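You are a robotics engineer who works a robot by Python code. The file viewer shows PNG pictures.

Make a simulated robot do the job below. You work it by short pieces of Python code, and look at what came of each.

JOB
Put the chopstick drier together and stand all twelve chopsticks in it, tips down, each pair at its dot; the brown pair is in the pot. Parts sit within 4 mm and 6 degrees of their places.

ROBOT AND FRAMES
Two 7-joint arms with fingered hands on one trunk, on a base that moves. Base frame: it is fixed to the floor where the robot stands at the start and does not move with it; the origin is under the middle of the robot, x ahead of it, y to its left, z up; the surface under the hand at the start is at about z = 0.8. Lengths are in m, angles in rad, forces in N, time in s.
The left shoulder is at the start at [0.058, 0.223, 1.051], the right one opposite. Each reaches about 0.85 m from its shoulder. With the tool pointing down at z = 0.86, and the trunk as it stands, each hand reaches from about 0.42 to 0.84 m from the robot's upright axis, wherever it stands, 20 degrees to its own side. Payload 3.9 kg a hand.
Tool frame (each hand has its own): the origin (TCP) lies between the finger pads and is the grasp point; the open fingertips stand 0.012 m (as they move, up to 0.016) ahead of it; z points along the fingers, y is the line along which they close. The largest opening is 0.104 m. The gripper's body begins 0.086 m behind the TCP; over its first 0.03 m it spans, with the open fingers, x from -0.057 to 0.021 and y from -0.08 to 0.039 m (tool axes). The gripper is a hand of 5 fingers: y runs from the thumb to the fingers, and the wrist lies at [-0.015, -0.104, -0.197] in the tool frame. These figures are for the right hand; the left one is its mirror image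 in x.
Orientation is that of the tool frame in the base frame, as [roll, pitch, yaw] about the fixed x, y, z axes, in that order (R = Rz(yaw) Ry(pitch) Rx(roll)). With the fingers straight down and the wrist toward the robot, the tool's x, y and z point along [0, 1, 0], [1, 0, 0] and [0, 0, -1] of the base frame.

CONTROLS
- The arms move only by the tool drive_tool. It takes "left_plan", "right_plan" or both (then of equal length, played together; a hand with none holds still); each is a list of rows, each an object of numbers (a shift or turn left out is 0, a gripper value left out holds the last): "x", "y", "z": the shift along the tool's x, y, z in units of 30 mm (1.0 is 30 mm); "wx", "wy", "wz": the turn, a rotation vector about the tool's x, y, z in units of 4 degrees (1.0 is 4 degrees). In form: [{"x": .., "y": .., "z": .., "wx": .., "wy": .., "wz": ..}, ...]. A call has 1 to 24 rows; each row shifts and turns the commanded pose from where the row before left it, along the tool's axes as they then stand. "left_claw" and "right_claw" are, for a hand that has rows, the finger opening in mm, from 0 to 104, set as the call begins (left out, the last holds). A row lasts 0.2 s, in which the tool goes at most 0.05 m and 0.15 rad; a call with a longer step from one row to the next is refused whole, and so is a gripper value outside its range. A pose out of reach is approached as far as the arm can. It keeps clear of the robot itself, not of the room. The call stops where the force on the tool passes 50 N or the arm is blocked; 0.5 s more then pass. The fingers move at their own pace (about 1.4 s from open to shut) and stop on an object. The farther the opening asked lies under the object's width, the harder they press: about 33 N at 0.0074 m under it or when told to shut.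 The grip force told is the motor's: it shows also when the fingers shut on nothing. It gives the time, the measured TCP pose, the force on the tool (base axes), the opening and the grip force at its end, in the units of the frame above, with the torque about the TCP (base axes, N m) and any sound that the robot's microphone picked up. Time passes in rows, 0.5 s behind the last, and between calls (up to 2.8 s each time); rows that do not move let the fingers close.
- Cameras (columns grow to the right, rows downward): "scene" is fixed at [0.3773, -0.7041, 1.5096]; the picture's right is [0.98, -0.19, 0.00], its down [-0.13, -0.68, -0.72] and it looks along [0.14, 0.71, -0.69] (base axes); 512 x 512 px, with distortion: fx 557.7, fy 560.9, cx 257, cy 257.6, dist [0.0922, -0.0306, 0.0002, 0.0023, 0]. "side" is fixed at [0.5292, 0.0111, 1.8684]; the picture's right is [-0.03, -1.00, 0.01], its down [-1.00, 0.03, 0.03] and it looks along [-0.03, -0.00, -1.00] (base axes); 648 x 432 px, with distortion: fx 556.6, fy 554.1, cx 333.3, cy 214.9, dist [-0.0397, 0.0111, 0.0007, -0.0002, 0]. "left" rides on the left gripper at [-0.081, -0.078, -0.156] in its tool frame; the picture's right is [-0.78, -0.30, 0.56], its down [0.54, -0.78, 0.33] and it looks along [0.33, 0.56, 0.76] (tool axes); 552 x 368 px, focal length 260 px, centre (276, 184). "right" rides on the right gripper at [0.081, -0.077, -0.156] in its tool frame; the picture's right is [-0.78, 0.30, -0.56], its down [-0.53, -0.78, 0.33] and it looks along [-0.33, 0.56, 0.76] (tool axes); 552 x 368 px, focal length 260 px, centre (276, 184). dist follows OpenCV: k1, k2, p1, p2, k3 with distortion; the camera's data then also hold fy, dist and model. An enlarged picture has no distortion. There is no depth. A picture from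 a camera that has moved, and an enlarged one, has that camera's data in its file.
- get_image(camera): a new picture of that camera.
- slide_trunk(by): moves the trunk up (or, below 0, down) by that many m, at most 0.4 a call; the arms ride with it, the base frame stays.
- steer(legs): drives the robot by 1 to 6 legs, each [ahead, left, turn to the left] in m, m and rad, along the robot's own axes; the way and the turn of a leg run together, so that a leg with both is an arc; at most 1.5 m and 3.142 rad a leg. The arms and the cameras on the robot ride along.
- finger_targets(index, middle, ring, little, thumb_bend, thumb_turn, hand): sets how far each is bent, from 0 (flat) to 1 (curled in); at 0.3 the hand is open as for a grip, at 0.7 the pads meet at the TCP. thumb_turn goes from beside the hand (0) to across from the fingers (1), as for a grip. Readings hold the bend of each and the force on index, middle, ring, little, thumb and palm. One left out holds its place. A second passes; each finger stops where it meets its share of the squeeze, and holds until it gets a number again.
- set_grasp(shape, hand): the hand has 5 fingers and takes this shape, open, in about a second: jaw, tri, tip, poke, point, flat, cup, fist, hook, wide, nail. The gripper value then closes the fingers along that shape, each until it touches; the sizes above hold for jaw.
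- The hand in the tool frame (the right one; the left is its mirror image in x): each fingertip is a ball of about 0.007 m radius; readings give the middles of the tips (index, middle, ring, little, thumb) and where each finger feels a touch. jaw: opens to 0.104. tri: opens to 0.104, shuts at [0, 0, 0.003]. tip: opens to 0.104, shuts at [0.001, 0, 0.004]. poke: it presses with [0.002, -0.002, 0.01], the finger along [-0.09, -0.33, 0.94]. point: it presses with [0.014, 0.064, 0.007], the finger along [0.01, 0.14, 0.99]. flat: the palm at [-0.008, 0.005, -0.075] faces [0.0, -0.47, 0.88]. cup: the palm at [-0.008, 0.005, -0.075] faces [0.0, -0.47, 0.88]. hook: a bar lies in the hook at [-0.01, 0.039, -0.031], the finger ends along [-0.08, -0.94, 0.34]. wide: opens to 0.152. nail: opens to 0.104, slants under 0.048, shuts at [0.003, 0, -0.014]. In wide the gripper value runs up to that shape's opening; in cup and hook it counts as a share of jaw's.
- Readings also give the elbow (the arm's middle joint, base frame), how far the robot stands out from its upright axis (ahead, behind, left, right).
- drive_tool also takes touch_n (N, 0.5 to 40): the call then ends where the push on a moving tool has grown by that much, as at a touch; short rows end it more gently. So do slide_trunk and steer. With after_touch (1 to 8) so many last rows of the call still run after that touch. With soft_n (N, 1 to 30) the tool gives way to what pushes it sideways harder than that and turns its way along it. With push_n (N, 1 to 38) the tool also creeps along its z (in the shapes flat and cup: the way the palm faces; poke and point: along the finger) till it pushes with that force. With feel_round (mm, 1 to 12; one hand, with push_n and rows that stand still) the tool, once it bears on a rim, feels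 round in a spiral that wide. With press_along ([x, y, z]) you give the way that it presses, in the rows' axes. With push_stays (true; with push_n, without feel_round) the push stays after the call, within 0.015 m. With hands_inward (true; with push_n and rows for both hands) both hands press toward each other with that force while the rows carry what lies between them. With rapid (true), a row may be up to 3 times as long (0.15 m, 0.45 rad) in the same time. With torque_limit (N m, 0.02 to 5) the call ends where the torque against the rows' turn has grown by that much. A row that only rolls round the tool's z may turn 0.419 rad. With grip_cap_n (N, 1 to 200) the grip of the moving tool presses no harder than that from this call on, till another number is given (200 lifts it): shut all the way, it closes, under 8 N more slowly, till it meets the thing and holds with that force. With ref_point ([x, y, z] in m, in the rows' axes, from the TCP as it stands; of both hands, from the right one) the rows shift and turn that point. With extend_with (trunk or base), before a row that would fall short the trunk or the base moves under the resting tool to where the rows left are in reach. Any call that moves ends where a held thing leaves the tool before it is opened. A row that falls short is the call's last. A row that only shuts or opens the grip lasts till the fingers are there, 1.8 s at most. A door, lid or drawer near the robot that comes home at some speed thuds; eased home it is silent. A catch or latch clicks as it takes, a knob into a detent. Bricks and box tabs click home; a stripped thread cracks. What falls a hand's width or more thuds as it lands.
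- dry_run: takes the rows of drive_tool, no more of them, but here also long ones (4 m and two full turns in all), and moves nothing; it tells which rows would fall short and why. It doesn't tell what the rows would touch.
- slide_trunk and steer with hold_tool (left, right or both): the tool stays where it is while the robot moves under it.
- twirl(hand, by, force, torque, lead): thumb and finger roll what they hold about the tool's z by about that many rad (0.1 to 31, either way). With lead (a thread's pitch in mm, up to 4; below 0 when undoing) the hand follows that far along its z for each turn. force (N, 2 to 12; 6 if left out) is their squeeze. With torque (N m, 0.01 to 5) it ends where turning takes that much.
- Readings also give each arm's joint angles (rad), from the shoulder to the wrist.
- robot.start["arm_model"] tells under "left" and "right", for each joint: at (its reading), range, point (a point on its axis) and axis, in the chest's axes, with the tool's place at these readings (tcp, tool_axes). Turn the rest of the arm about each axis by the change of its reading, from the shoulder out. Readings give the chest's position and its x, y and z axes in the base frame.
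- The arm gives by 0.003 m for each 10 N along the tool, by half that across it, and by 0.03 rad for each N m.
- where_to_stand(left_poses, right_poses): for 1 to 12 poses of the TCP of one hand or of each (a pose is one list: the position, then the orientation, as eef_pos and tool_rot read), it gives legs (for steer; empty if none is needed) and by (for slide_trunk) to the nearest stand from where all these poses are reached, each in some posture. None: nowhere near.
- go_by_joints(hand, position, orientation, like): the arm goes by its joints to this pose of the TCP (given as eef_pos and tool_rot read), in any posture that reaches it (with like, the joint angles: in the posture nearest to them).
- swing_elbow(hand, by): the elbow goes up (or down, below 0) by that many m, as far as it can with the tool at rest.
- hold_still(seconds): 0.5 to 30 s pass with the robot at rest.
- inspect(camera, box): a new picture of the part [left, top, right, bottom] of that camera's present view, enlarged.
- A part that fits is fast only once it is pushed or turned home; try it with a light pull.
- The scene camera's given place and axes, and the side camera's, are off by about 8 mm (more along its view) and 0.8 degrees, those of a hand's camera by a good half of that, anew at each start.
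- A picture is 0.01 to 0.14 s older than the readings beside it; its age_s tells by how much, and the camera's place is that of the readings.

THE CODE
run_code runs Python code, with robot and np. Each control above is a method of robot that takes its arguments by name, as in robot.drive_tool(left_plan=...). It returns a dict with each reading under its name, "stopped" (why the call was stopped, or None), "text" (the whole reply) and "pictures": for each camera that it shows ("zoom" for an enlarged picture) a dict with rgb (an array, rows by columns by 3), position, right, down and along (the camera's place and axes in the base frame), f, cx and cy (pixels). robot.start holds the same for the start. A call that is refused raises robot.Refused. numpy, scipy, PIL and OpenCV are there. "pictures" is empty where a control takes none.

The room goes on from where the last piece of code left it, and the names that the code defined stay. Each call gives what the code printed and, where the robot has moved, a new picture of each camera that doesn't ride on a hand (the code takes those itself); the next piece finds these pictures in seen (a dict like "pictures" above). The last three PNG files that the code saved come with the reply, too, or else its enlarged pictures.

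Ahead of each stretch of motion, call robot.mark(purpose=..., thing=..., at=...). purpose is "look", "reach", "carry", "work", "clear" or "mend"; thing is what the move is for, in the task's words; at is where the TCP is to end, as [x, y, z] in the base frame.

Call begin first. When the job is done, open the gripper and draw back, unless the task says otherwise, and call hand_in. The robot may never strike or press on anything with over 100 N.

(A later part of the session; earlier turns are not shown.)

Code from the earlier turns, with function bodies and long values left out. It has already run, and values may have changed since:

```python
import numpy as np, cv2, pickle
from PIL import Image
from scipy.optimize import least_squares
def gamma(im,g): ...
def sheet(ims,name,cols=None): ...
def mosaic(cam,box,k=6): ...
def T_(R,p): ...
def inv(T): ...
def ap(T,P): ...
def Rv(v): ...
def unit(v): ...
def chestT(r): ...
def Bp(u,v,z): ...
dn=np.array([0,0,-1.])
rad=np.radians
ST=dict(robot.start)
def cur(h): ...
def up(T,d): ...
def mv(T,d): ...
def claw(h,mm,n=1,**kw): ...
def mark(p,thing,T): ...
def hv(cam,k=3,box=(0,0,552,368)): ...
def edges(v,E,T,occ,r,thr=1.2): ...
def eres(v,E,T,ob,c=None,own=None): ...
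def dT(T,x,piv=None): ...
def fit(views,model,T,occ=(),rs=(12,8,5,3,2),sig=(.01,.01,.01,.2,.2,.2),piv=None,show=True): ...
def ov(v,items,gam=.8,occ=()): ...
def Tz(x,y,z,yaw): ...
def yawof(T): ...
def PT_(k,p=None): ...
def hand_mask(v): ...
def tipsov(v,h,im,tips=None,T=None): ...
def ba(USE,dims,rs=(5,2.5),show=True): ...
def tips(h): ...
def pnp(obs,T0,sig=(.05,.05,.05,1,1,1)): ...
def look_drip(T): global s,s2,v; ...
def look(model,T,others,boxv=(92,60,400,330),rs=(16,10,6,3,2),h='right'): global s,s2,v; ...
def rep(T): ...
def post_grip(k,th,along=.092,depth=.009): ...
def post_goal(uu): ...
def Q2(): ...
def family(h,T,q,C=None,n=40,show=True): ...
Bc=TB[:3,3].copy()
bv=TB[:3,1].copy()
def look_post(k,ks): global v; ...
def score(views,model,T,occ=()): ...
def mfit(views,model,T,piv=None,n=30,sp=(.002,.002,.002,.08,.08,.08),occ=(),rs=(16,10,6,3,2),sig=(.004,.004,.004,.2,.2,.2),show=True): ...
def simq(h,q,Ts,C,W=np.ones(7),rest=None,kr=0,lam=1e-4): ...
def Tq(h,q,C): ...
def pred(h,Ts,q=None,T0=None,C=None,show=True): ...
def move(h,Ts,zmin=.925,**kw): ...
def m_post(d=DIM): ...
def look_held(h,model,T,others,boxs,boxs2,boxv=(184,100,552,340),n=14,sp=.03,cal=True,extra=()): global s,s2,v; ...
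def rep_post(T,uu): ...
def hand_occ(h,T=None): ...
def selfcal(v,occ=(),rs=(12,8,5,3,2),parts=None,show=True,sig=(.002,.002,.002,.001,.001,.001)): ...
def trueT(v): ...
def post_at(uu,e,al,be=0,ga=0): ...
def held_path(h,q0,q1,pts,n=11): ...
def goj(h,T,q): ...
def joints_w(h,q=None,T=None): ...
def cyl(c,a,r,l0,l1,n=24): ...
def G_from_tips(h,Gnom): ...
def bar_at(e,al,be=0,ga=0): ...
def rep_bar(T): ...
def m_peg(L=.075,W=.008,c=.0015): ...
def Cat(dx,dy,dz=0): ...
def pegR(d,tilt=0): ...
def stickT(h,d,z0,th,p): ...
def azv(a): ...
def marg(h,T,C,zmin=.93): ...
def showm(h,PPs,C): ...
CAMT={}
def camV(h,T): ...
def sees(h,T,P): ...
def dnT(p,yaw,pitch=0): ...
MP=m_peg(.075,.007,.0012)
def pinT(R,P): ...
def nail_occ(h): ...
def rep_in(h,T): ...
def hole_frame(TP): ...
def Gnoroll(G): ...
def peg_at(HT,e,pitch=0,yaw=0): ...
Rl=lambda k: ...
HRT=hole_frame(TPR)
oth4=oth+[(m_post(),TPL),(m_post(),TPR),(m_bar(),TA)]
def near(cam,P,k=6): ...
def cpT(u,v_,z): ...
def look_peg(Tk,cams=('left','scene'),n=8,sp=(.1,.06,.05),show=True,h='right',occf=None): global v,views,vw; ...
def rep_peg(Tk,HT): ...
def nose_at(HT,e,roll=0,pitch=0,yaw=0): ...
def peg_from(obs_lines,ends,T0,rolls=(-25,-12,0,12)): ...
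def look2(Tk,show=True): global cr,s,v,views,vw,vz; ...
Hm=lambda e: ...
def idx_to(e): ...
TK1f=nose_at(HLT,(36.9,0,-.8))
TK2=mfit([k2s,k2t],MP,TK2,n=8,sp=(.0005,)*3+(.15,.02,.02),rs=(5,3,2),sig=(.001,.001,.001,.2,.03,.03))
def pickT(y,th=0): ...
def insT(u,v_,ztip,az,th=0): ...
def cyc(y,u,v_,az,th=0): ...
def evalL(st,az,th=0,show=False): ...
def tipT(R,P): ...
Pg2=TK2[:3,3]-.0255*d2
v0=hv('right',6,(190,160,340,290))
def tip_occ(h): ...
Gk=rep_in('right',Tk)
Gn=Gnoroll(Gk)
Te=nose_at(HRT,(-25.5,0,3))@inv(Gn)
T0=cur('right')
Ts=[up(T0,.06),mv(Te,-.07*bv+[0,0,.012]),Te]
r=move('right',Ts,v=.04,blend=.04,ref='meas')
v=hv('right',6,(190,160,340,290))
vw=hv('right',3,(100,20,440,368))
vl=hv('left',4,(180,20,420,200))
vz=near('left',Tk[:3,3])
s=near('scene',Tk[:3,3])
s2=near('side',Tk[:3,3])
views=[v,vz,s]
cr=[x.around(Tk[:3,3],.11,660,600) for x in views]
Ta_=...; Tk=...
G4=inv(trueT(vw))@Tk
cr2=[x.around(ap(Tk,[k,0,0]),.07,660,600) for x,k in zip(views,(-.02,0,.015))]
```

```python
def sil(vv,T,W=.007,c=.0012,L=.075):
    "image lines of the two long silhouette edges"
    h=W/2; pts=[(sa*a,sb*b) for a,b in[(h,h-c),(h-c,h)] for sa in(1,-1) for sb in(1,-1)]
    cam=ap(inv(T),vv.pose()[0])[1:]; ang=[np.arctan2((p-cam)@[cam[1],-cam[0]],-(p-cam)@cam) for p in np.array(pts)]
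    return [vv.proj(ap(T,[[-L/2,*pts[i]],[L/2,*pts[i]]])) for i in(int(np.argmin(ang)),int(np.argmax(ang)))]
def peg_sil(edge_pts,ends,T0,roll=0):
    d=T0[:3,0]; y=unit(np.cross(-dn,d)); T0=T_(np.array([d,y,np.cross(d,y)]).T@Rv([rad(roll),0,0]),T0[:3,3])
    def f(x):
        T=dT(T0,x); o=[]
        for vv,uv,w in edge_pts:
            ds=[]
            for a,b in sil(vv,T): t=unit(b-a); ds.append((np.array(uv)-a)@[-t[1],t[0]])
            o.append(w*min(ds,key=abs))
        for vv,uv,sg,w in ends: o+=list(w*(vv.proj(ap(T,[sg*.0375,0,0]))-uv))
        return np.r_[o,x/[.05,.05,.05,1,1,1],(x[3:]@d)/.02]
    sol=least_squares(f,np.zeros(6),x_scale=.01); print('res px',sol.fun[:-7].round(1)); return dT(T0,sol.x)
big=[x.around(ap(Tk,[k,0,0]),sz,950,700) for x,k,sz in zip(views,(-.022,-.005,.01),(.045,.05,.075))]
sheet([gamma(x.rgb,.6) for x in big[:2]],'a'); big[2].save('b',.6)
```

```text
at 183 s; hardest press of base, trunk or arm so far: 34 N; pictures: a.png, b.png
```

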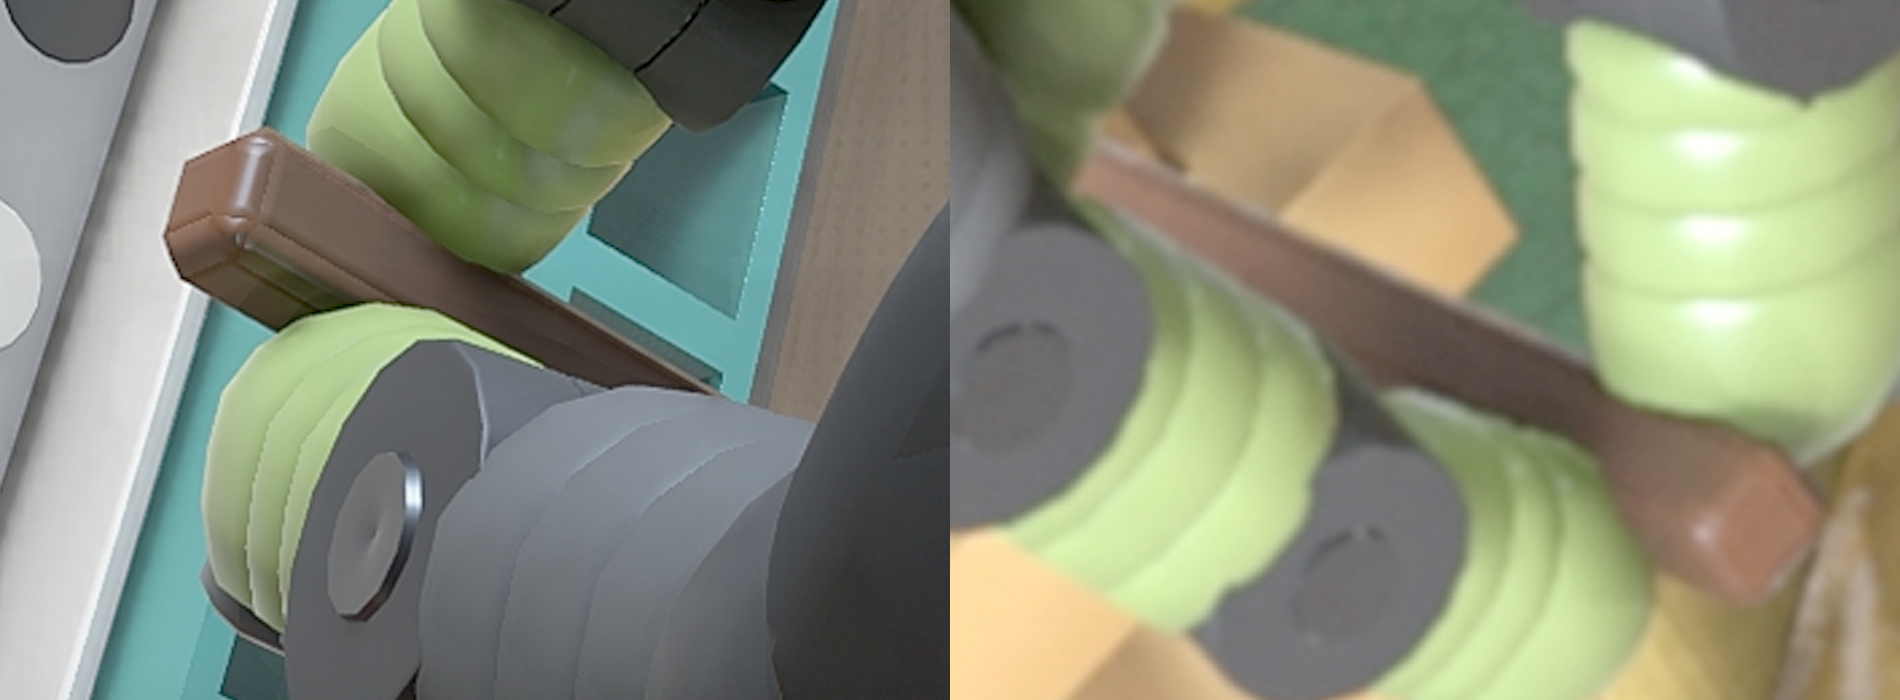

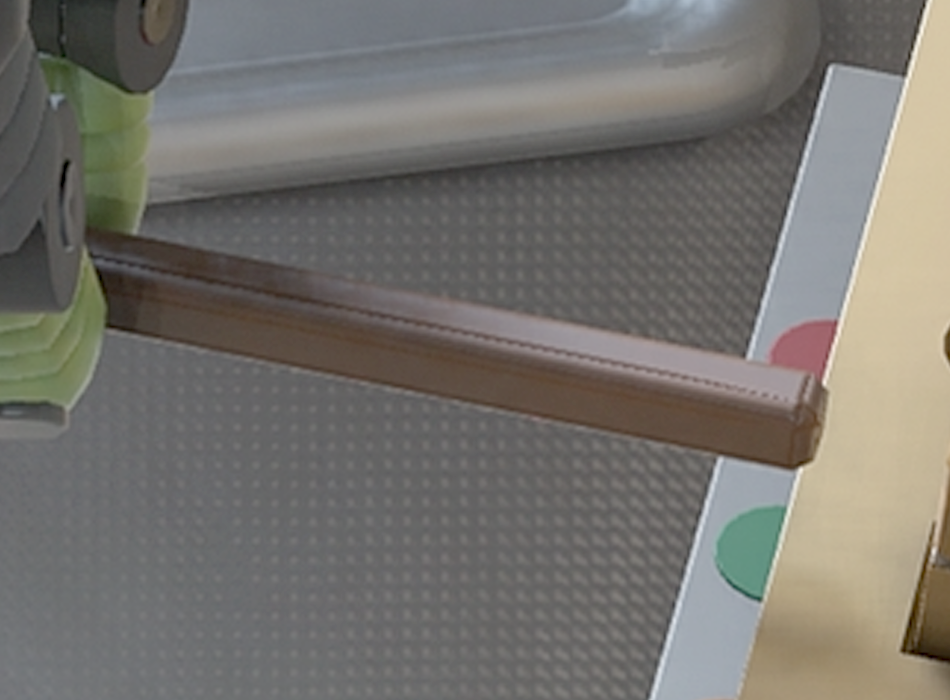

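```python
b0,b1,b2=big
Tk=peg_sil([(b0,(300,143),1),(b0,(570,302),1),(b0,(710,390),1),(b0,(200,290),1),(b0,(275,330),1),(b1,(200,167),.7),(b1,(450,279),.7),(b1,(630,366),.7),(b1,(700,560),.5),(b2,(150,238),1),(b2,(780,367),1),(b2,(150,336),1),(b2,(780,466),1)],[(b0,(212,183),-1,.5),(b1,(812,525),-1,.5),(b2,(819,423),1,.7)],Tk,roll=0)
rep_peg(Tk,HRT); G4=inv(trueT(vw))@Tk; print((G4[:3,3]*1000).round(1),G4[:3,:3].T.round(3))
sheet([ov(x,[(MP,Tk)]+oth4,gam=.6) for x in big[:2]],'a')
```

```text
res px [ 1.9  1.1  5.5 -1.2 -3.3  1.6 -1.6 -7.9  8.3  4.2  2.9 -2.8 -4.8 -1.8  4.5 -0.1  2.8 -0.4  1.7]
in hole frame [-63.9   3.4   5.4] deg [ 1.9 -0.8 -1.2] nose [-26.4   2.6   6. ]
[-23.1   3.4   6.3] [[-0.997  0.047  0.062]
 [ 0.045  0.998 -0.039]
 [-0.064 -0.036 -0.997]]
at 183 s; hardest press of base, trunk or arm so far: 34 N; pictures: a.png
```

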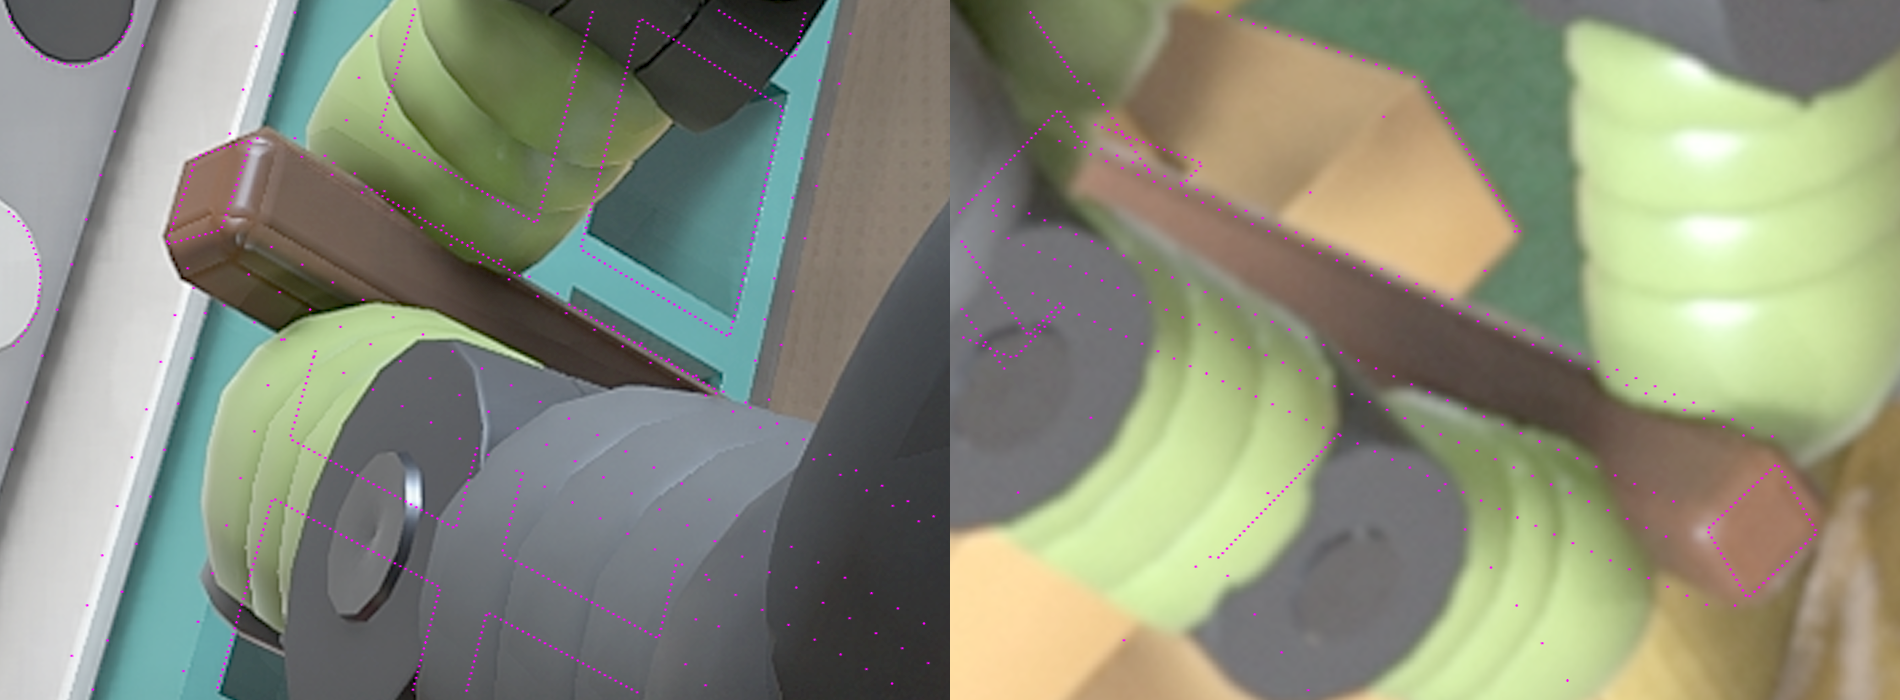

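```python
MP=m_peg(.075,.0066,.0012)
Gr=inv(cur('right'))@Tk
r=move('right',[nose_at(HRT,(-19.5,0,0),2)@inv(Gr)],v=.005,w=.04,ref='meas',ease=(0,0)); tips('right')
Tk=cur('right')@Gr
v=hv('right',6,(190,160,340,290)); vw=hv('right',3,(100,20,440,368)); selfcal(vw,[tip_occ('right'),hand_occ('right'),(Tk,MP[1])],parts=oth4); v.own=vw.own
vz=near('left',Tk[:3,3]); vz.own=vl.own; s=near('scene',Tk[:3,3]); views=[v,vz,s]
Tk=trueT(vw)@G4; rep_peg(Tk,HRT)
big=[x.around(ap(Tk,[k,0,0]),sz,950,700) for x,k,sz in zip(views,(-.022,-.005,.015),(.045,.05,.075))]
def ovs(x,T,items=()):
    im=ov(x,list(items),gam=.6) if items else gamma(x.rgb,.6).copy()
    for a,b in sil(x,T,W=.0066):
        for k in np.linspace(0,1,25): cv2.circle(im,tuple(int(q) for q in np.round((a+(b-a)*k)*16)),20,(255,255,0),-1,cv2.LINE_AA,4)
    return im
sheet([ovs(x,Tk) for x in big[:2]],'a'); sheet([ovs(big[2],Tk,oth4),ovs(big[2],nose_at(HRT,(-19.5,0,0)))],'b')
```

```text
t=183.4 right p=[0.5643, -0.1662, 0.9747] F=[0.1, 1.0, 0.4] M=[0.02, -0.03, 0.0] open=0.0041 grip=6.8 ff=[6.1, 0.1, 0.1, 0.0, 6.0, 0.1] q=[1.43, 0.24, -0.85, 1.08, 1.2, -1.38, -0.39]
  rows 2 err mm [-0.6  0.   1.3] deg [ 0.06 -0.15 -0.2 ] meas-cmd [-0.4 -0.3  1.7]
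  elbow [0.2742, -0.4065, 1.0533] pred dq [-0.    0.    0.    0.01 -0.    0.    0.  ]
tips [[0.8, 7.6, 3.8], [-8.5, -2.0, -58.9], [-25.0, -5.6, -66.3], [-36.5, -5.2, -71.4], [0.3, -9.1, 3.6]] {'right_touch': [[0.001, 0.0033, 0.0036], None, None, None, [-0.0001, -0.004, 0.0031]]}
selfcal right [-0.17  0.54 -0.71  0.07 -0.09 -0.23] [248, 248, 248, 248, 248]
in hole frame [-57.4   0.6   0.7] deg [ 2.2 -0.1 -0.2] nose [-19.9   0.4   0.9]
at 183 s; hardest press of base, trunk or arm so far: 34 N; pictures: scene, side, a.png, b.png
```

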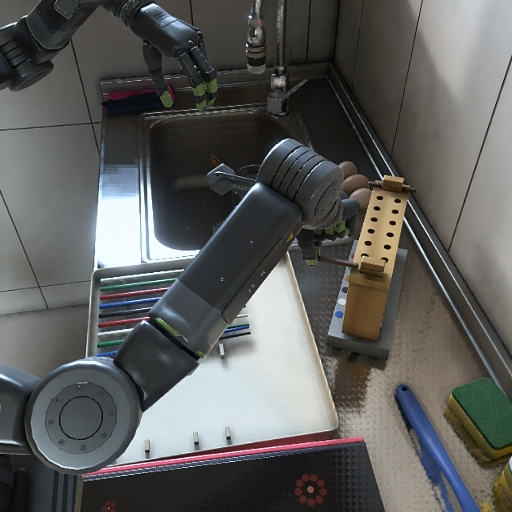

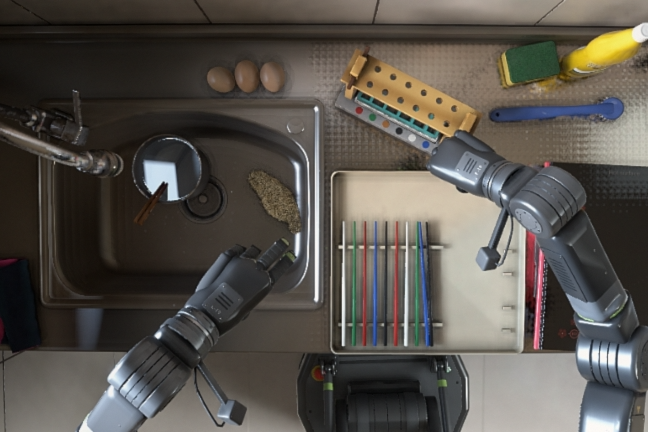

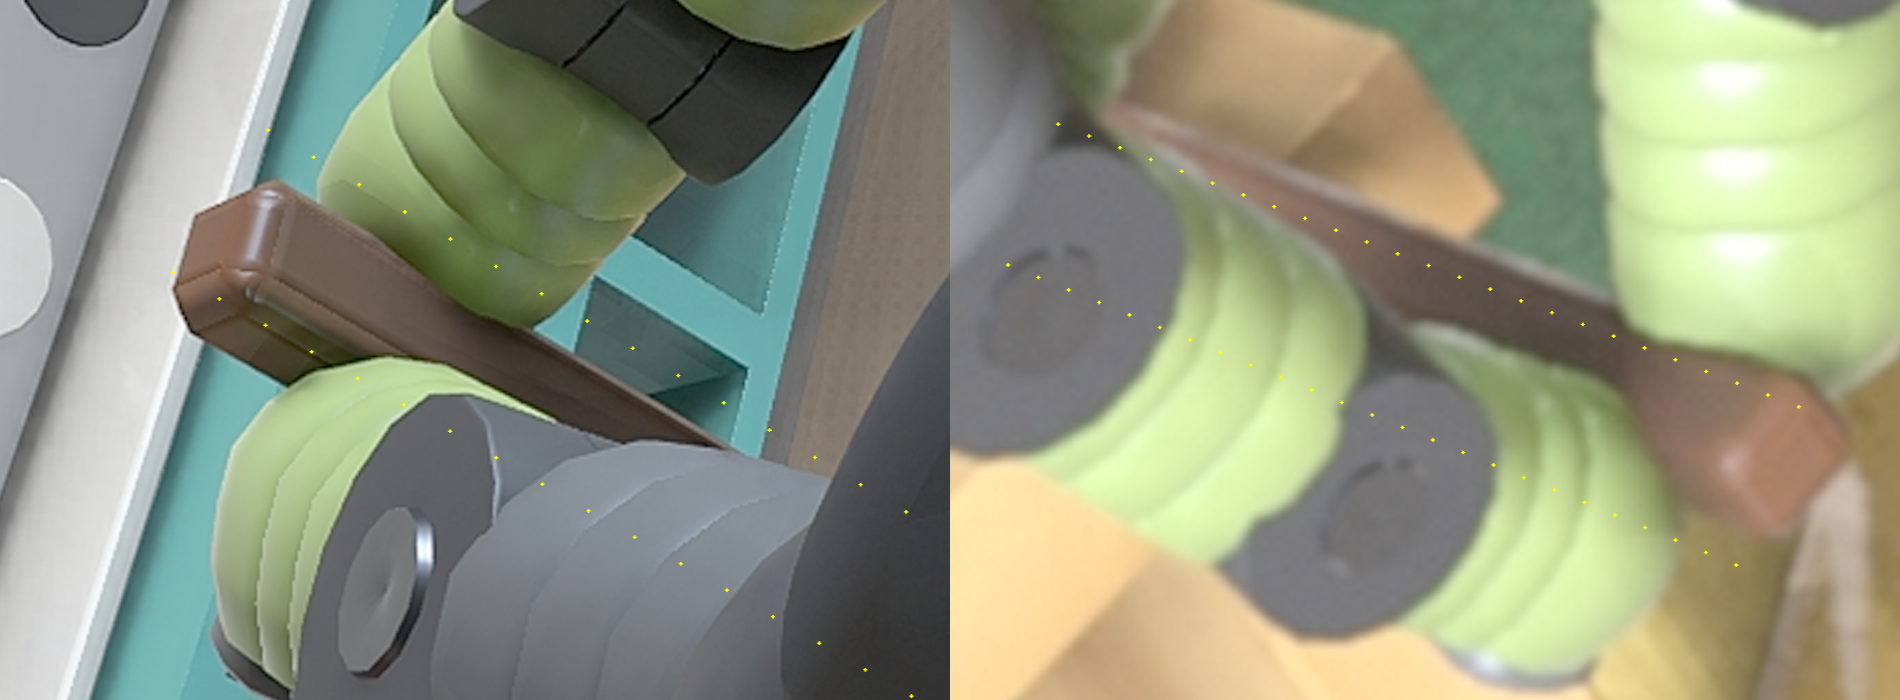

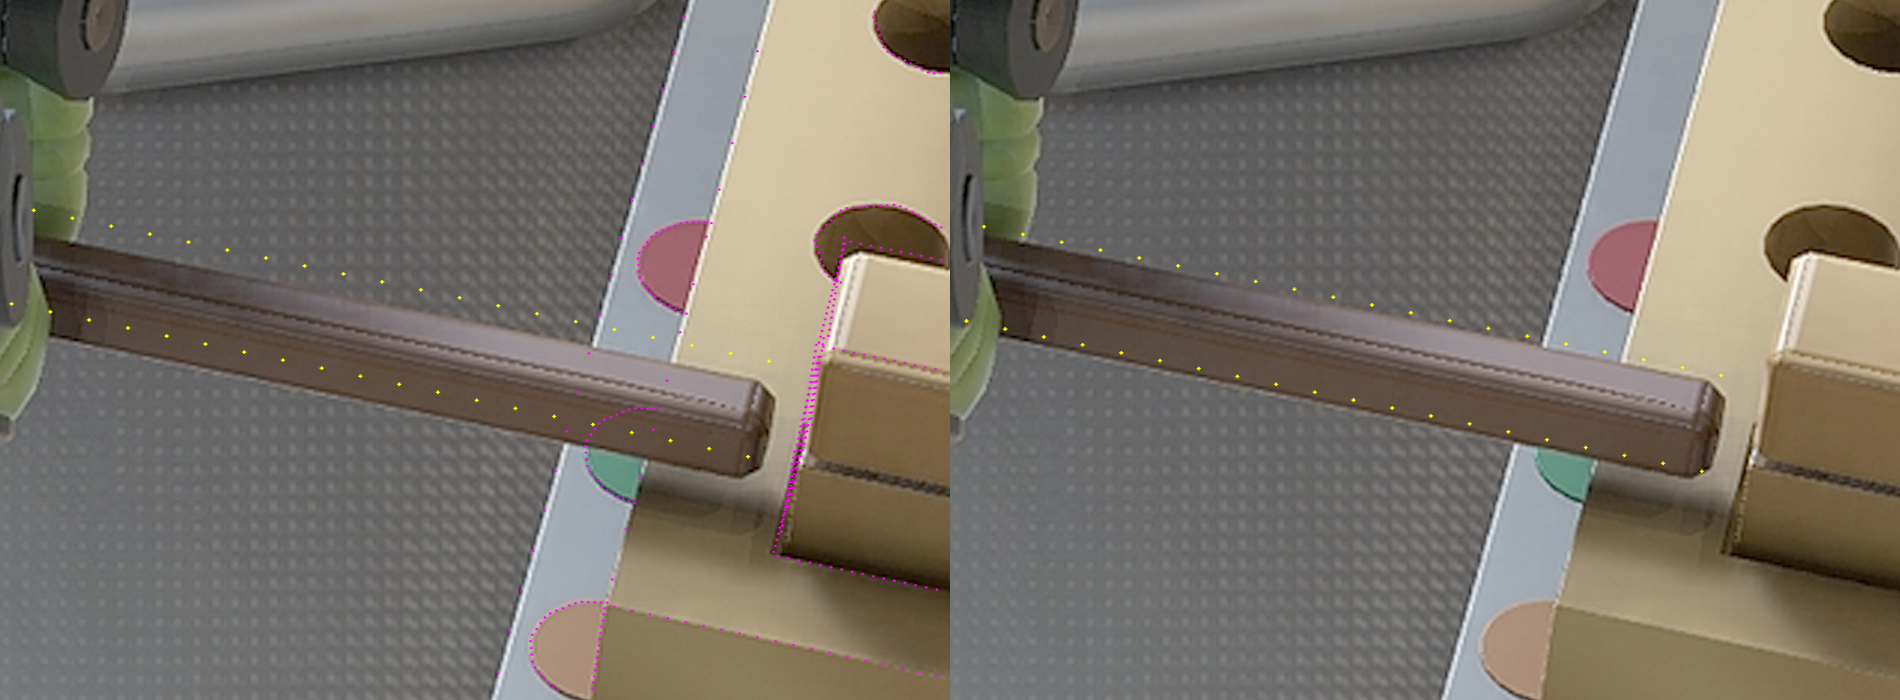

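```python
b0,b1,b2=big
_sil=sil
def sil(vv,T,W=.0066,c=.0012,L=.075): return _sil(vv,T,W,c,L)
Tk=peg_sil([(b0,(310,197),1),(b0,(580,358),1),(b0,(720,444),1),(b0,(205,343),1),(b0,(285,383),1),(b1,(250,143),.7),(b1,(520,244),.7),(b1,(660,297),.7),(b1,(775,505),.5),(b2,(150,258),1),(b2,(740,375),1),(b2,(150,356),1),(b2,(735,476),1)],[(b0,(222,237),-1,.5),(b1,(837,455),-1,.5),(b2,(768,433),1,.7)],Tk,roll=2)
rep_peg(Tk,HRT)
for h in CAMT: print(h,CAMT[h][:3,3].round(4))
print('now',(inv(vw.T)@T_(vw.R,vw.pos))[:3,3].round(4),(inv(v.T)@T_(v.R,v.pos))[:3,3].round(4),(inv(vl.T)@T_(vl.R,vl.pos))[:3,3].round(4))
print(robot.get_image(camera='right')['text'][:600])
```

```text
res px [-3.  -3.1 -1.   4.3 -0.7  0.8  0.1 -0.7  6.2  5.  -1.6  4.   0.1 -0.1  5.6  0.1 -1.3 -3.  -0.8]
in hole frame [-56.6  -1.5   0.5] deg [-0.8  0.2 -0.2] nose [-19.1  -1.6   0.5]
left [-0.0811 -0.0784 -0.1543]
right [ 0.082  -0.0778 -0.1566]
now [ 0.0821 -0.0773 -0.1563] [ 0.0821 -0.0773 -0.1563] [-0.082  -0.0794 -0.1549]
taken
at 183 s; hardest press of base, trunk or arm so far: 34 N; pictures: none, as the robot has not moved
```

```python
Gr=inv(cur('right'))@Tk; Gi=inv(Gr); mark('work','peg',nose_at(HRT,(28,0,0))@Gi)
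r=move('right',[nose_at(HRT,(-18.3,0,-.1))@Gi,nose_at(HRT,(-12,0,-.1))@Gi],v=.0025,w=.04,ref='meas',ease=(0,0),blend=0,touch_n=3); tips('right')
Tk=cur('right')@Gr; rep_peg(Tk,HRT)
vz=near('left',Tk[:3,3]); vz.own=vl.own; s=near('scene',Tk[:3,3])
big=[x.around(ap(Tk,[k,0,0]),sz,950,700) for x,k,sz in zip([vz,s],(-.005,.015),(.06,.075))]
sheet([ovs(x,nose_at(HRT,(-12,0,0)),oth4) for x in big],'a')
```

```text
t=184.6 right p=[0.57, -0.1687, 0.9739] F=[0.6, 0.1, -0.5] M=[0.02, 0.02, 0.01] open=0.0041 grip=6.4 ff=[6.0, 0.0, 0.1, 0.0, 6.1, 0.0] q=[1.44, 0.23, -0.85, 1.04, 1.21, -1.37, -0.43]
  rows 4 err mm [-1.2 -0.3  0.3] deg [-0.23  0.06  0.24] meas-cmd [-1.6 -0.6  1.9]
  elbow [0.2756, -0.4054, 1.0547] pred dq [ 0.   -0.01 -0.   -0.01  0.   -0.   -0.01]
tips [[0.8, 7.6, 3.8], [-8.5, -2.0, -58.9], [-25.0, -5.6, -66.3], [-36.5, -5.2, -71.4], [0.3, -9.1, 3.6]] {'right_touch': [[0.0014, 0.0023, 0.004], None, None, None, [-0.0005, -0.0041, 0.003]]}
in hole frame [-50.4  -0.7  -0.2] deg [-0.2 -0.1  0.2] nose [-12.9  -0.5  -0. ]
at 185 s; hardest press of base, trunk or arm so far: 34 N; pictures: scene, side, a.png
```

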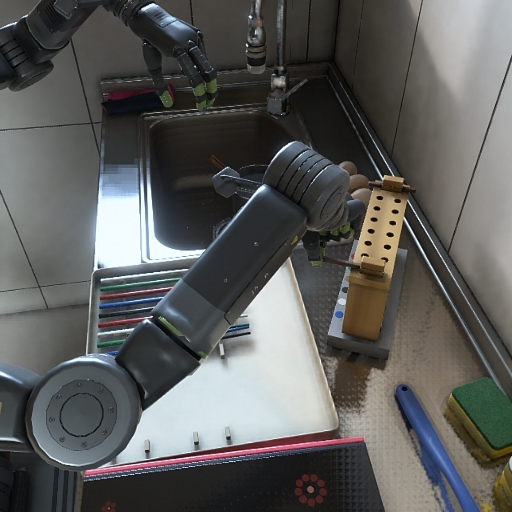

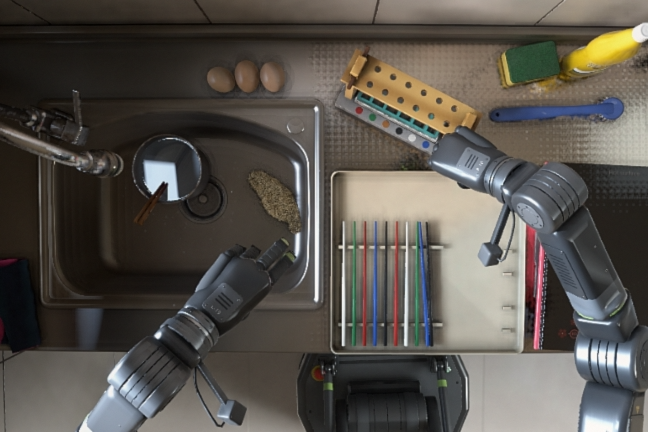

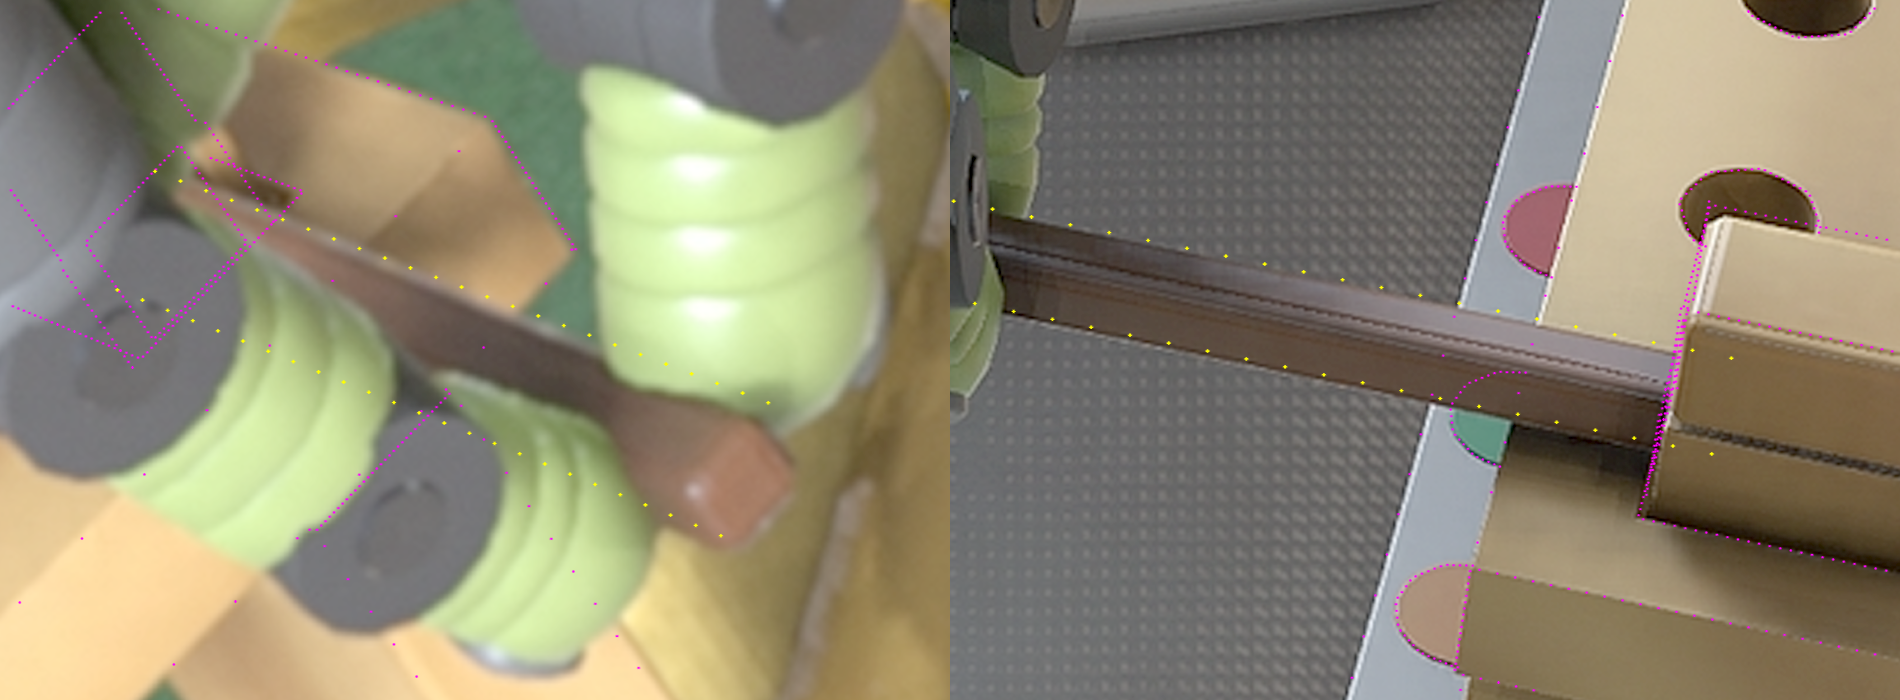

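```python
tp=np.array(ST['right_fingertips']); pv=ap(inv(HRT)@cur('right'),(tp[0]+tp[4])/2); adv=-.037-pv[0]; print(pv*1000,adv)
nose0=ap(inv(HRT)@Tk,[.0375,0,0])[0]
r=move('right',[nose_at(HRT,((nose0+adv)*1000,0,-.3))@Gi],v=.005,w=.03,ref='meas',ease=(0,0),touch_n=3.5)
if not r.get('stopped'):
    claw('right',13); tp=np.array(ST['right_fingertips']); ib=ap(inv(HRT)@cur('right'),tp[0]); print('index',ib*1000)
    s=near('scene',HRT[:3,3]); Tk=fit([s],MP,nose_at(HRT,((nose0+adv)*1000,0,-1)),occ=[(T,m[1]) for m,T in oth4]+[tip_occ('right')],rs=(8,5,3),sig=(.002,.002,.0003,.01,.01,.01)); rep_peg(Tk,HRT)
    c=s.around(HRT[:3,3],.11,900,600); sheet([gamma(c.rgb,.6),ov(c,[(MP,Tk)]+oth4,gam=.6)],'b')
```

```text
[-75.1404  -1.7977   0.5332] 0.038140380754207816
t=186.6 right p=[0.6042, -0.1851, 0.9714] F=[-0.2, -0.2, -0.5] M=[0.0, 0.03, 0.0] open=0.0041 grip=5.7 ff=[6.1, 0.0, 0.0, 0.0, 6.2, 0.0] q=[1.5, 0.18, -0.83, 0.8, 1.23, -1.34, -0.58]
  rows 8 err mm [ 0.3  1.2 -2.2] deg [ 0.15  0.03 -0.25] meas-cmd [-1.2  0.7 -0.6]
  elbow [0.2789, -0.3877, 1.0756] pred dq [-0.    0.    0.01  0.01 -0.01 -0.    0.01]
t=188.2 right p=[0.6043, -0.1855, 0.9713] F=[0.1, -0.3, -0.1] M=[-0.02, 0.0, -0.02] open=0.012 grip=0.0 ff=[0.0, 0.0, 0.1, 0.0, 0.0, 0.0] q=[1.5, 0.18, -0.83, 0.8, 1.23, -1.34, -0.58]
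index [-36.3495  14.7364  -1.5147]
fit: shift mm [-0.79 -1.33 -0.04] deg [ 0.1   0.2  -0.22] sd [0.26 0.33 0.3  0.54 0.47 0.45] [(31, 0.23)]
in hole frame [-12.3  -1.5  -1.1] deg [-0.   0.2 -0.2] nose [25.2 -1.7 -1. ]
at 188 s; hardest press of base, trunk or arm so far: 34 N; pictures: scene, side, b.png
```

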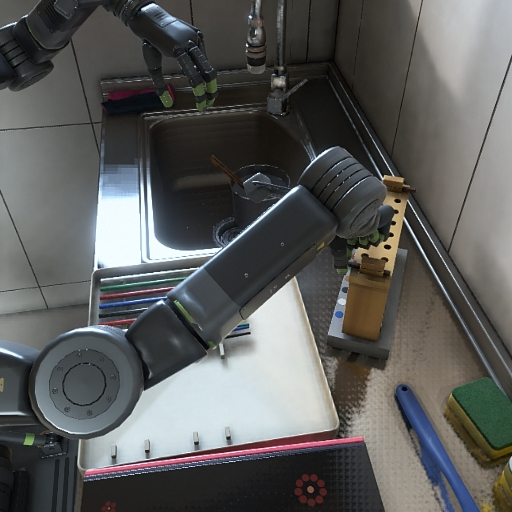

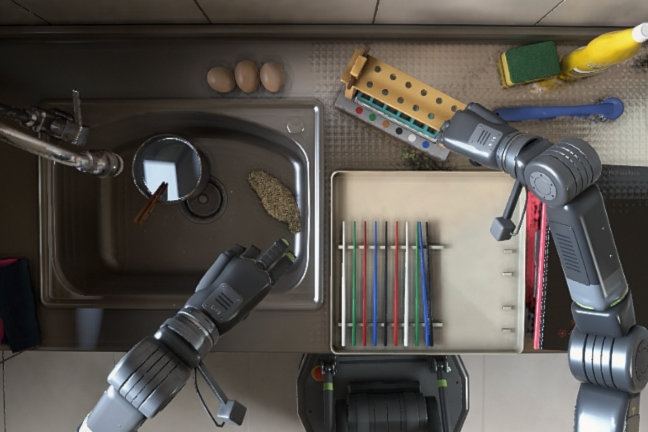

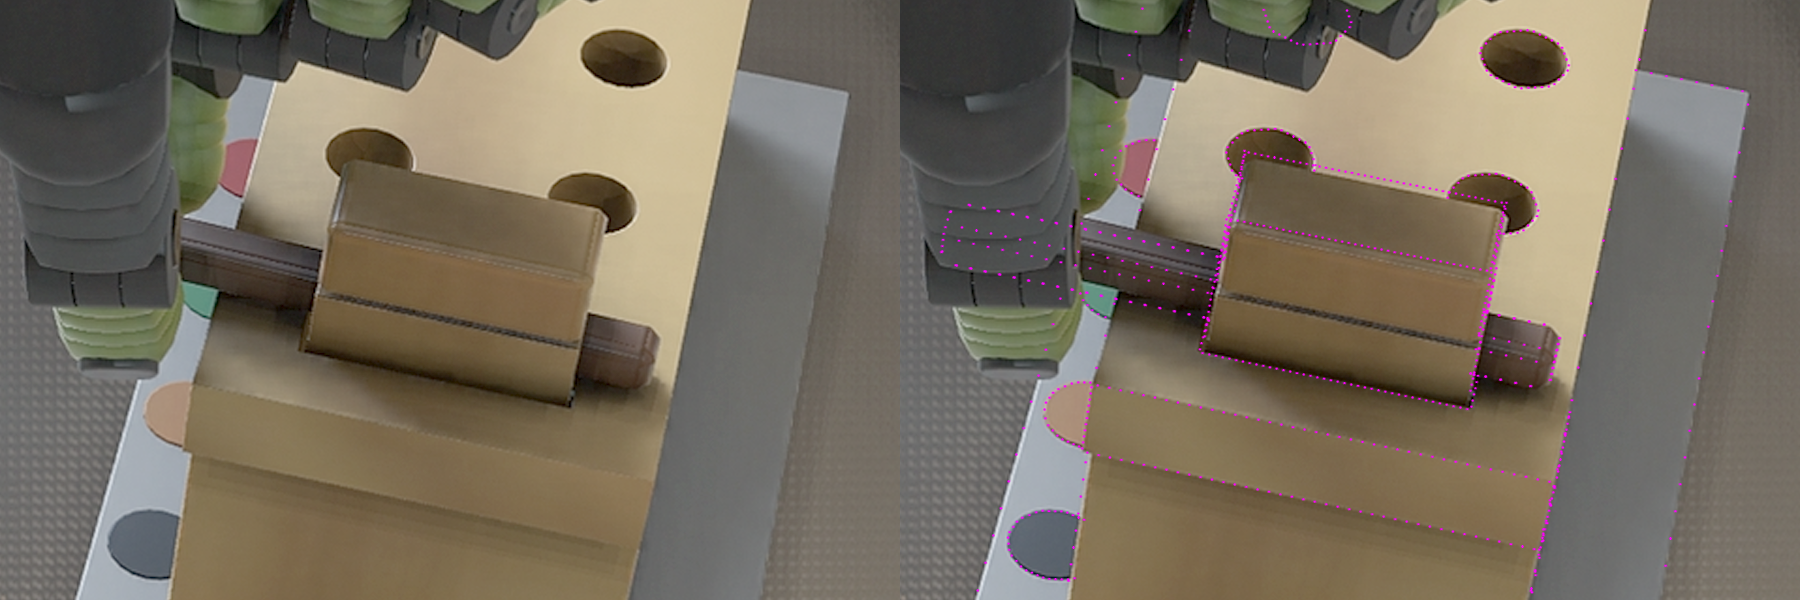

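```python
T0=cur('right')
def idx_to(e): return mv(T0,HRT[:3,:3]@(np.array(e)/1000-ib))
Ts=[idx_to((-60,ib[1]*1000,-1)),idx_to((-60,-.5,-1)),idx_to((-44.0,-.5,-1))]
mark('work','peg',Ts[-1])
r=move('right',Ts,v=.008,ref='meas',ease=(0,1),blend=.003,touch_n=3.5)
s=near('scene',HRT[:3,3]); Tk=fit([s],MP,nose_at(HRT,(37.5,-1,-1)),occ=[(T,m[1]) for m,T in oth4]+[tip_occ('right')],rs=(8,5,3),sig=(.002,.002,.0003,.01,.01,.01)); rep_peg(Tk,HRT)
c=s.around(HRT[:3,3],.11,900,600); sheet([gamma(c.rgb,.6),ov(c,[(MP,Tk)]+oth4,gam=.6)],'b')
```

```text
t=190.9 right p=[0.5902, -0.1948, 0.9737] F=[-0.8, 0.3, -0.8] M=[0.02, 0.01, 0.01] open=0.012 grip=0.1 ff=[0.0, 0.0, 0.0, 0.0, 0.1, 0.0] q=[1.47, 0.25, -0.84, 0.93, 1.25, -1.35, -0.53]
  rows 9 err mm [-0.1  0.4  1.9] deg [ 0.07  0.23 -0.12] meas-cmd [-1.2  0.7  1.2]
  elbow [0.2757, -0.4084, 1.0648] pred dq [ 0.01  0.01 -0.02 -0.    0.02  0.01  0.  ]
fit: shift mm [-0.26 -0.36 -0.01] deg [ 0.13  0.35 -0.37] sd [0.27 0.34 0.3  0.54 0.48 0.47] [(48, 0.67)]
in hole frame [-0.1 -1.4 -1. ] deg [-0.1  0.4 -0.4] nose [37.4 -1.7 -1. ]
at 191 s; hardest press of base, trunk or arm so far: 34 N; pictures: scene, side, b.png
```

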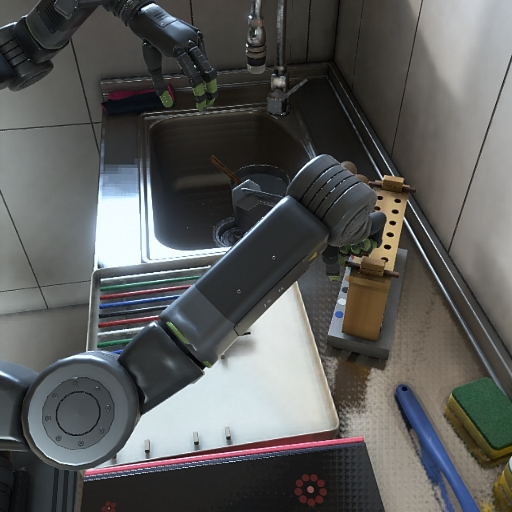

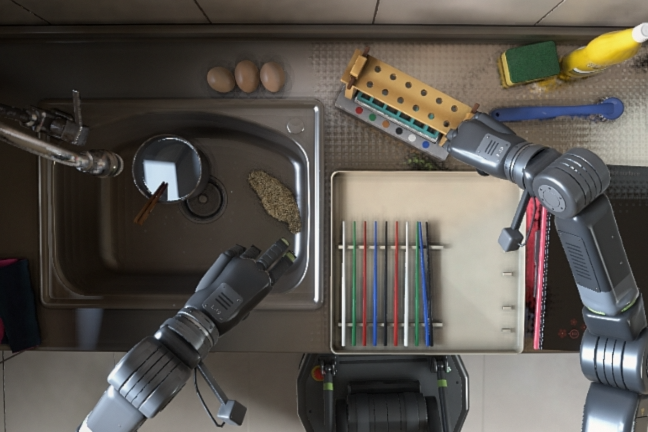

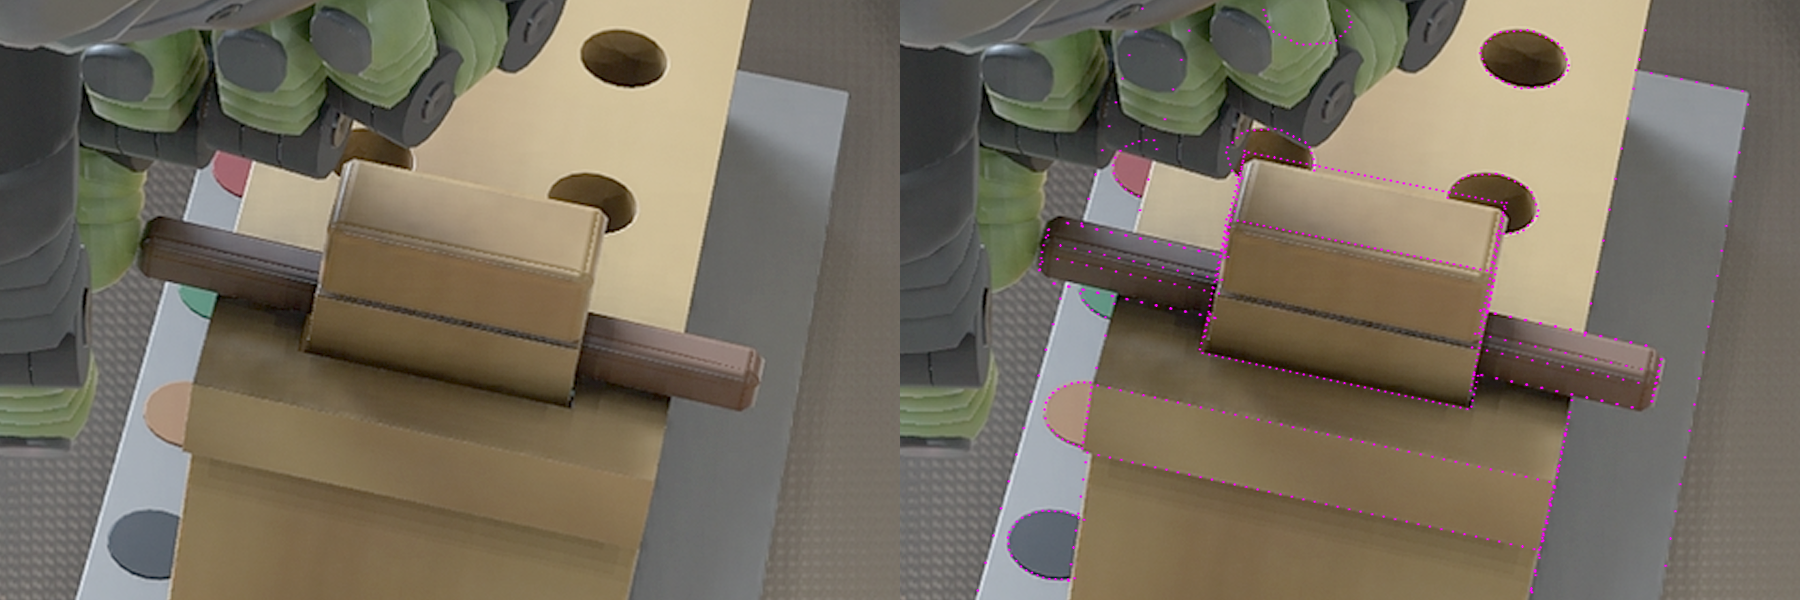

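```python
TK2f=Tk.copy()
CAMT={'left':T_(CAMT['left'][:3,:3],[-.0815,-.079,-.1546]),'right':T_(CAMT['right'][:3,:3],[.082,-.0776,-.1564])}
HP=[Bp(u,v_,z) for u in(-.07,.07) for v_ in(-.014,.014) for z in(.86,.965,1.08)]+[Bp(.0,0,1.2)]
C=chestT(ST); out=[]
for x in (.38,.44,.5):
  for y in (-.34,-.40,-.46):
    for z in (.96,1.02):
      for yaw in (15,30,45,60):
        for pi_ in (15,30,45):
            T=dnT([x,y,z],yaw,pi_); S=np.array(sees('right',T,HP)); ok=(S[:,0]>10)&(S[:,0]<542)&(S[:,1]>10)&(S[:,1]<358)&(S[:,3]==0)
            c=camV('right',T).pos; az=np.degrees(np.arctan2(*(Bc[:2]-c[:2])[::-1]))
            if ok[:12].all(): out.append((round(az),x,y,z,yaw,pi_,bool(ok[12]),c.round(2).tolist()))
out.sort(); print(len(out)); [print(o) for o in out[:40:2]]
```

```text
98
(21, 0.38, -0.34, 0.96, 15, 45, False, [0.2, -0.3, 1.02])
(24, 0.44, -0.34, 0.96, 15, 45, False, [0.26, -0.3, 1.02])
(25, 0.38, -0.34, 0.96, 30, 30, False, [0.21, -0.34, 1.06])
(26, 0.38, -0.34, 0.96, 30, 45, True, [0.2, -0.35, 1.02])
(27, 0.38, -0.4, 1.02, 15, 45, False, [0.2, -0.36, 1.08])
(29, 0.38, -0.34, 1.02, 45, 15, False, [0.24, -0.36, 1.15])
(29, 0.44, -0.34, 1.02, 30, 30, False, [0.27, -0.34, 1.12])
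(30, 0.38, -0.34, 0.96, 45, 30, True, [0.22, -0.38, 1.06])
(30, 0.38, -0.34, 1.02, 45, 30, True, [0.22, -0.38, 1.12])
(31, 0.38, -0.4, 0.96, 30, 45, True, [0.2, -0.41, 1.02])
(31, 0.38, -0.4, 1.02, 30, 45, True, [0.2, -0.41, 1.08])
(32, 0.5, -0.34, 0.96, 30, 45, False, [0.32, -0.35, 1.02])
(32, 0.5, -0.34, 1.02, 30, 45, True, [0.32, -0.35, 1.08])
(33, 0.44, -0.34, 1.02, 45, 15, False, [0.3, -0.36, 1.15])
(34, 0.44, -0.4, 0.96, 30, 45, False, [0.26, -0.41, 1.02])
(34, 0.44, -0.34, 0.96, 45, 45, True, [0.27, -0.4, 1.02])
(35, 0.38, -0.4, 0.96, 45, 30, False, [0.22, -0.44, 1.06])
(35, 0.38, -0.4, 1.02, 45, 15, False, [0.24, -0.42, 1.15])
(35, 0.38, -0.4, 1.02, 45, 45, True, [0.21, -0.46, 1.08])
(36, 0.38, -0.46, 0.96, 30, 45, False, [0.2, -0.47, 1.02])
at 191 s; hardest press of base, trunk or arm so far: 34 N; pictures: none, as the robot has not moved
```

```python
TR=dnT([.43,-.36,1.01],32,35); print(sees('right',TR,HP))
T0=cur('right'); Ts=[mv(T0,-.035*bv+[0,0,.012]),TR]; pred('right',Ts)
mark('clear','peg',TR)
r=move('right',Ts,claw=40,blend=.025,ref='meas')
oth6=oth4+[(MP,TK1f),(MP,TK2f)]
vr=hv('right',3); selfcal(vr,[hand_occ('right')],parts=oth4); Image.fromarray(ov(vr,oth6,occ=[hand_occ('right')])).save('a.png')
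st0=mosaic('side',[325,205,460,355],6); st0.save('b')
```

```text
[[176.0, 139.0, 0.56, 0.0], [203.0, 99.0, 0.52, 0.0], [235.0, 49.0, 0.49, 0.0], [188.0, 144.0, 0.58, 0.0], [214.0, 106.0, 0.54, 0.0], [246.0, 58.0, 0.51, 0.0], [193.0, 181.0, 0.47, 0.0], [226.0, 136.0, 0.44, 0.0], [267.0, 79.0, 0.4, 0.0], [206.0, 185.0, 0.49, 0.0], [238.0, 142.0, 0.46, 0.0], [279.0, 88.0, 0.42, 0.0], [300.0, 3.0, 0.42, 0.0]]
    [ 0.559 -0.178  0.986] q [ 1.44  0.29 -0.85  1.13  1.23 -1.39 -0.38] elbow [ 0.27  -0.42   1.058] min z 1.058 margin 0.62 err 0.0
    [ 0.43 -0.36  1.01] q [ 0.53  1.13 -0.23  2.14  1.18 -0.73  0.16] elbow [ 0.036 -0.636  0.995] min z 0.984 margin 0.37 err 0.002
t=193.5 right p=[0.4303, -0.3621, 1.0095] F=[-0.1, -1.1, 0.3] M=[0.0, 0.0, 0.01] open=0.038 grip=0.0 ff=[0.0, 0.0, 0.0, 0.0, 0.1, 0.0] q=[0.55, 1.13, -0.25, 2.13, 1.19, -0.72, 0.15]
  rows 9 err mm [ 0.3 -2.1 -0.5] deg [ 0.13 -0.1   0.04] meas-cmd [-1.  -1.3  1.4]
  elbow [0.0345, -0.638, 0.9962] pred dq [ 0.01  0.   -0.02 -0.01  0.01  0.01 -0.01]
selfcal right [ 0.03  0.88  0.    0.22  0.6  -0.56] [372, 372, 372, 372, 372]
at 194 s; hardest press of base, trunk or arm so far: 34 N; pictures: scene, side, a.png, b.png
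```

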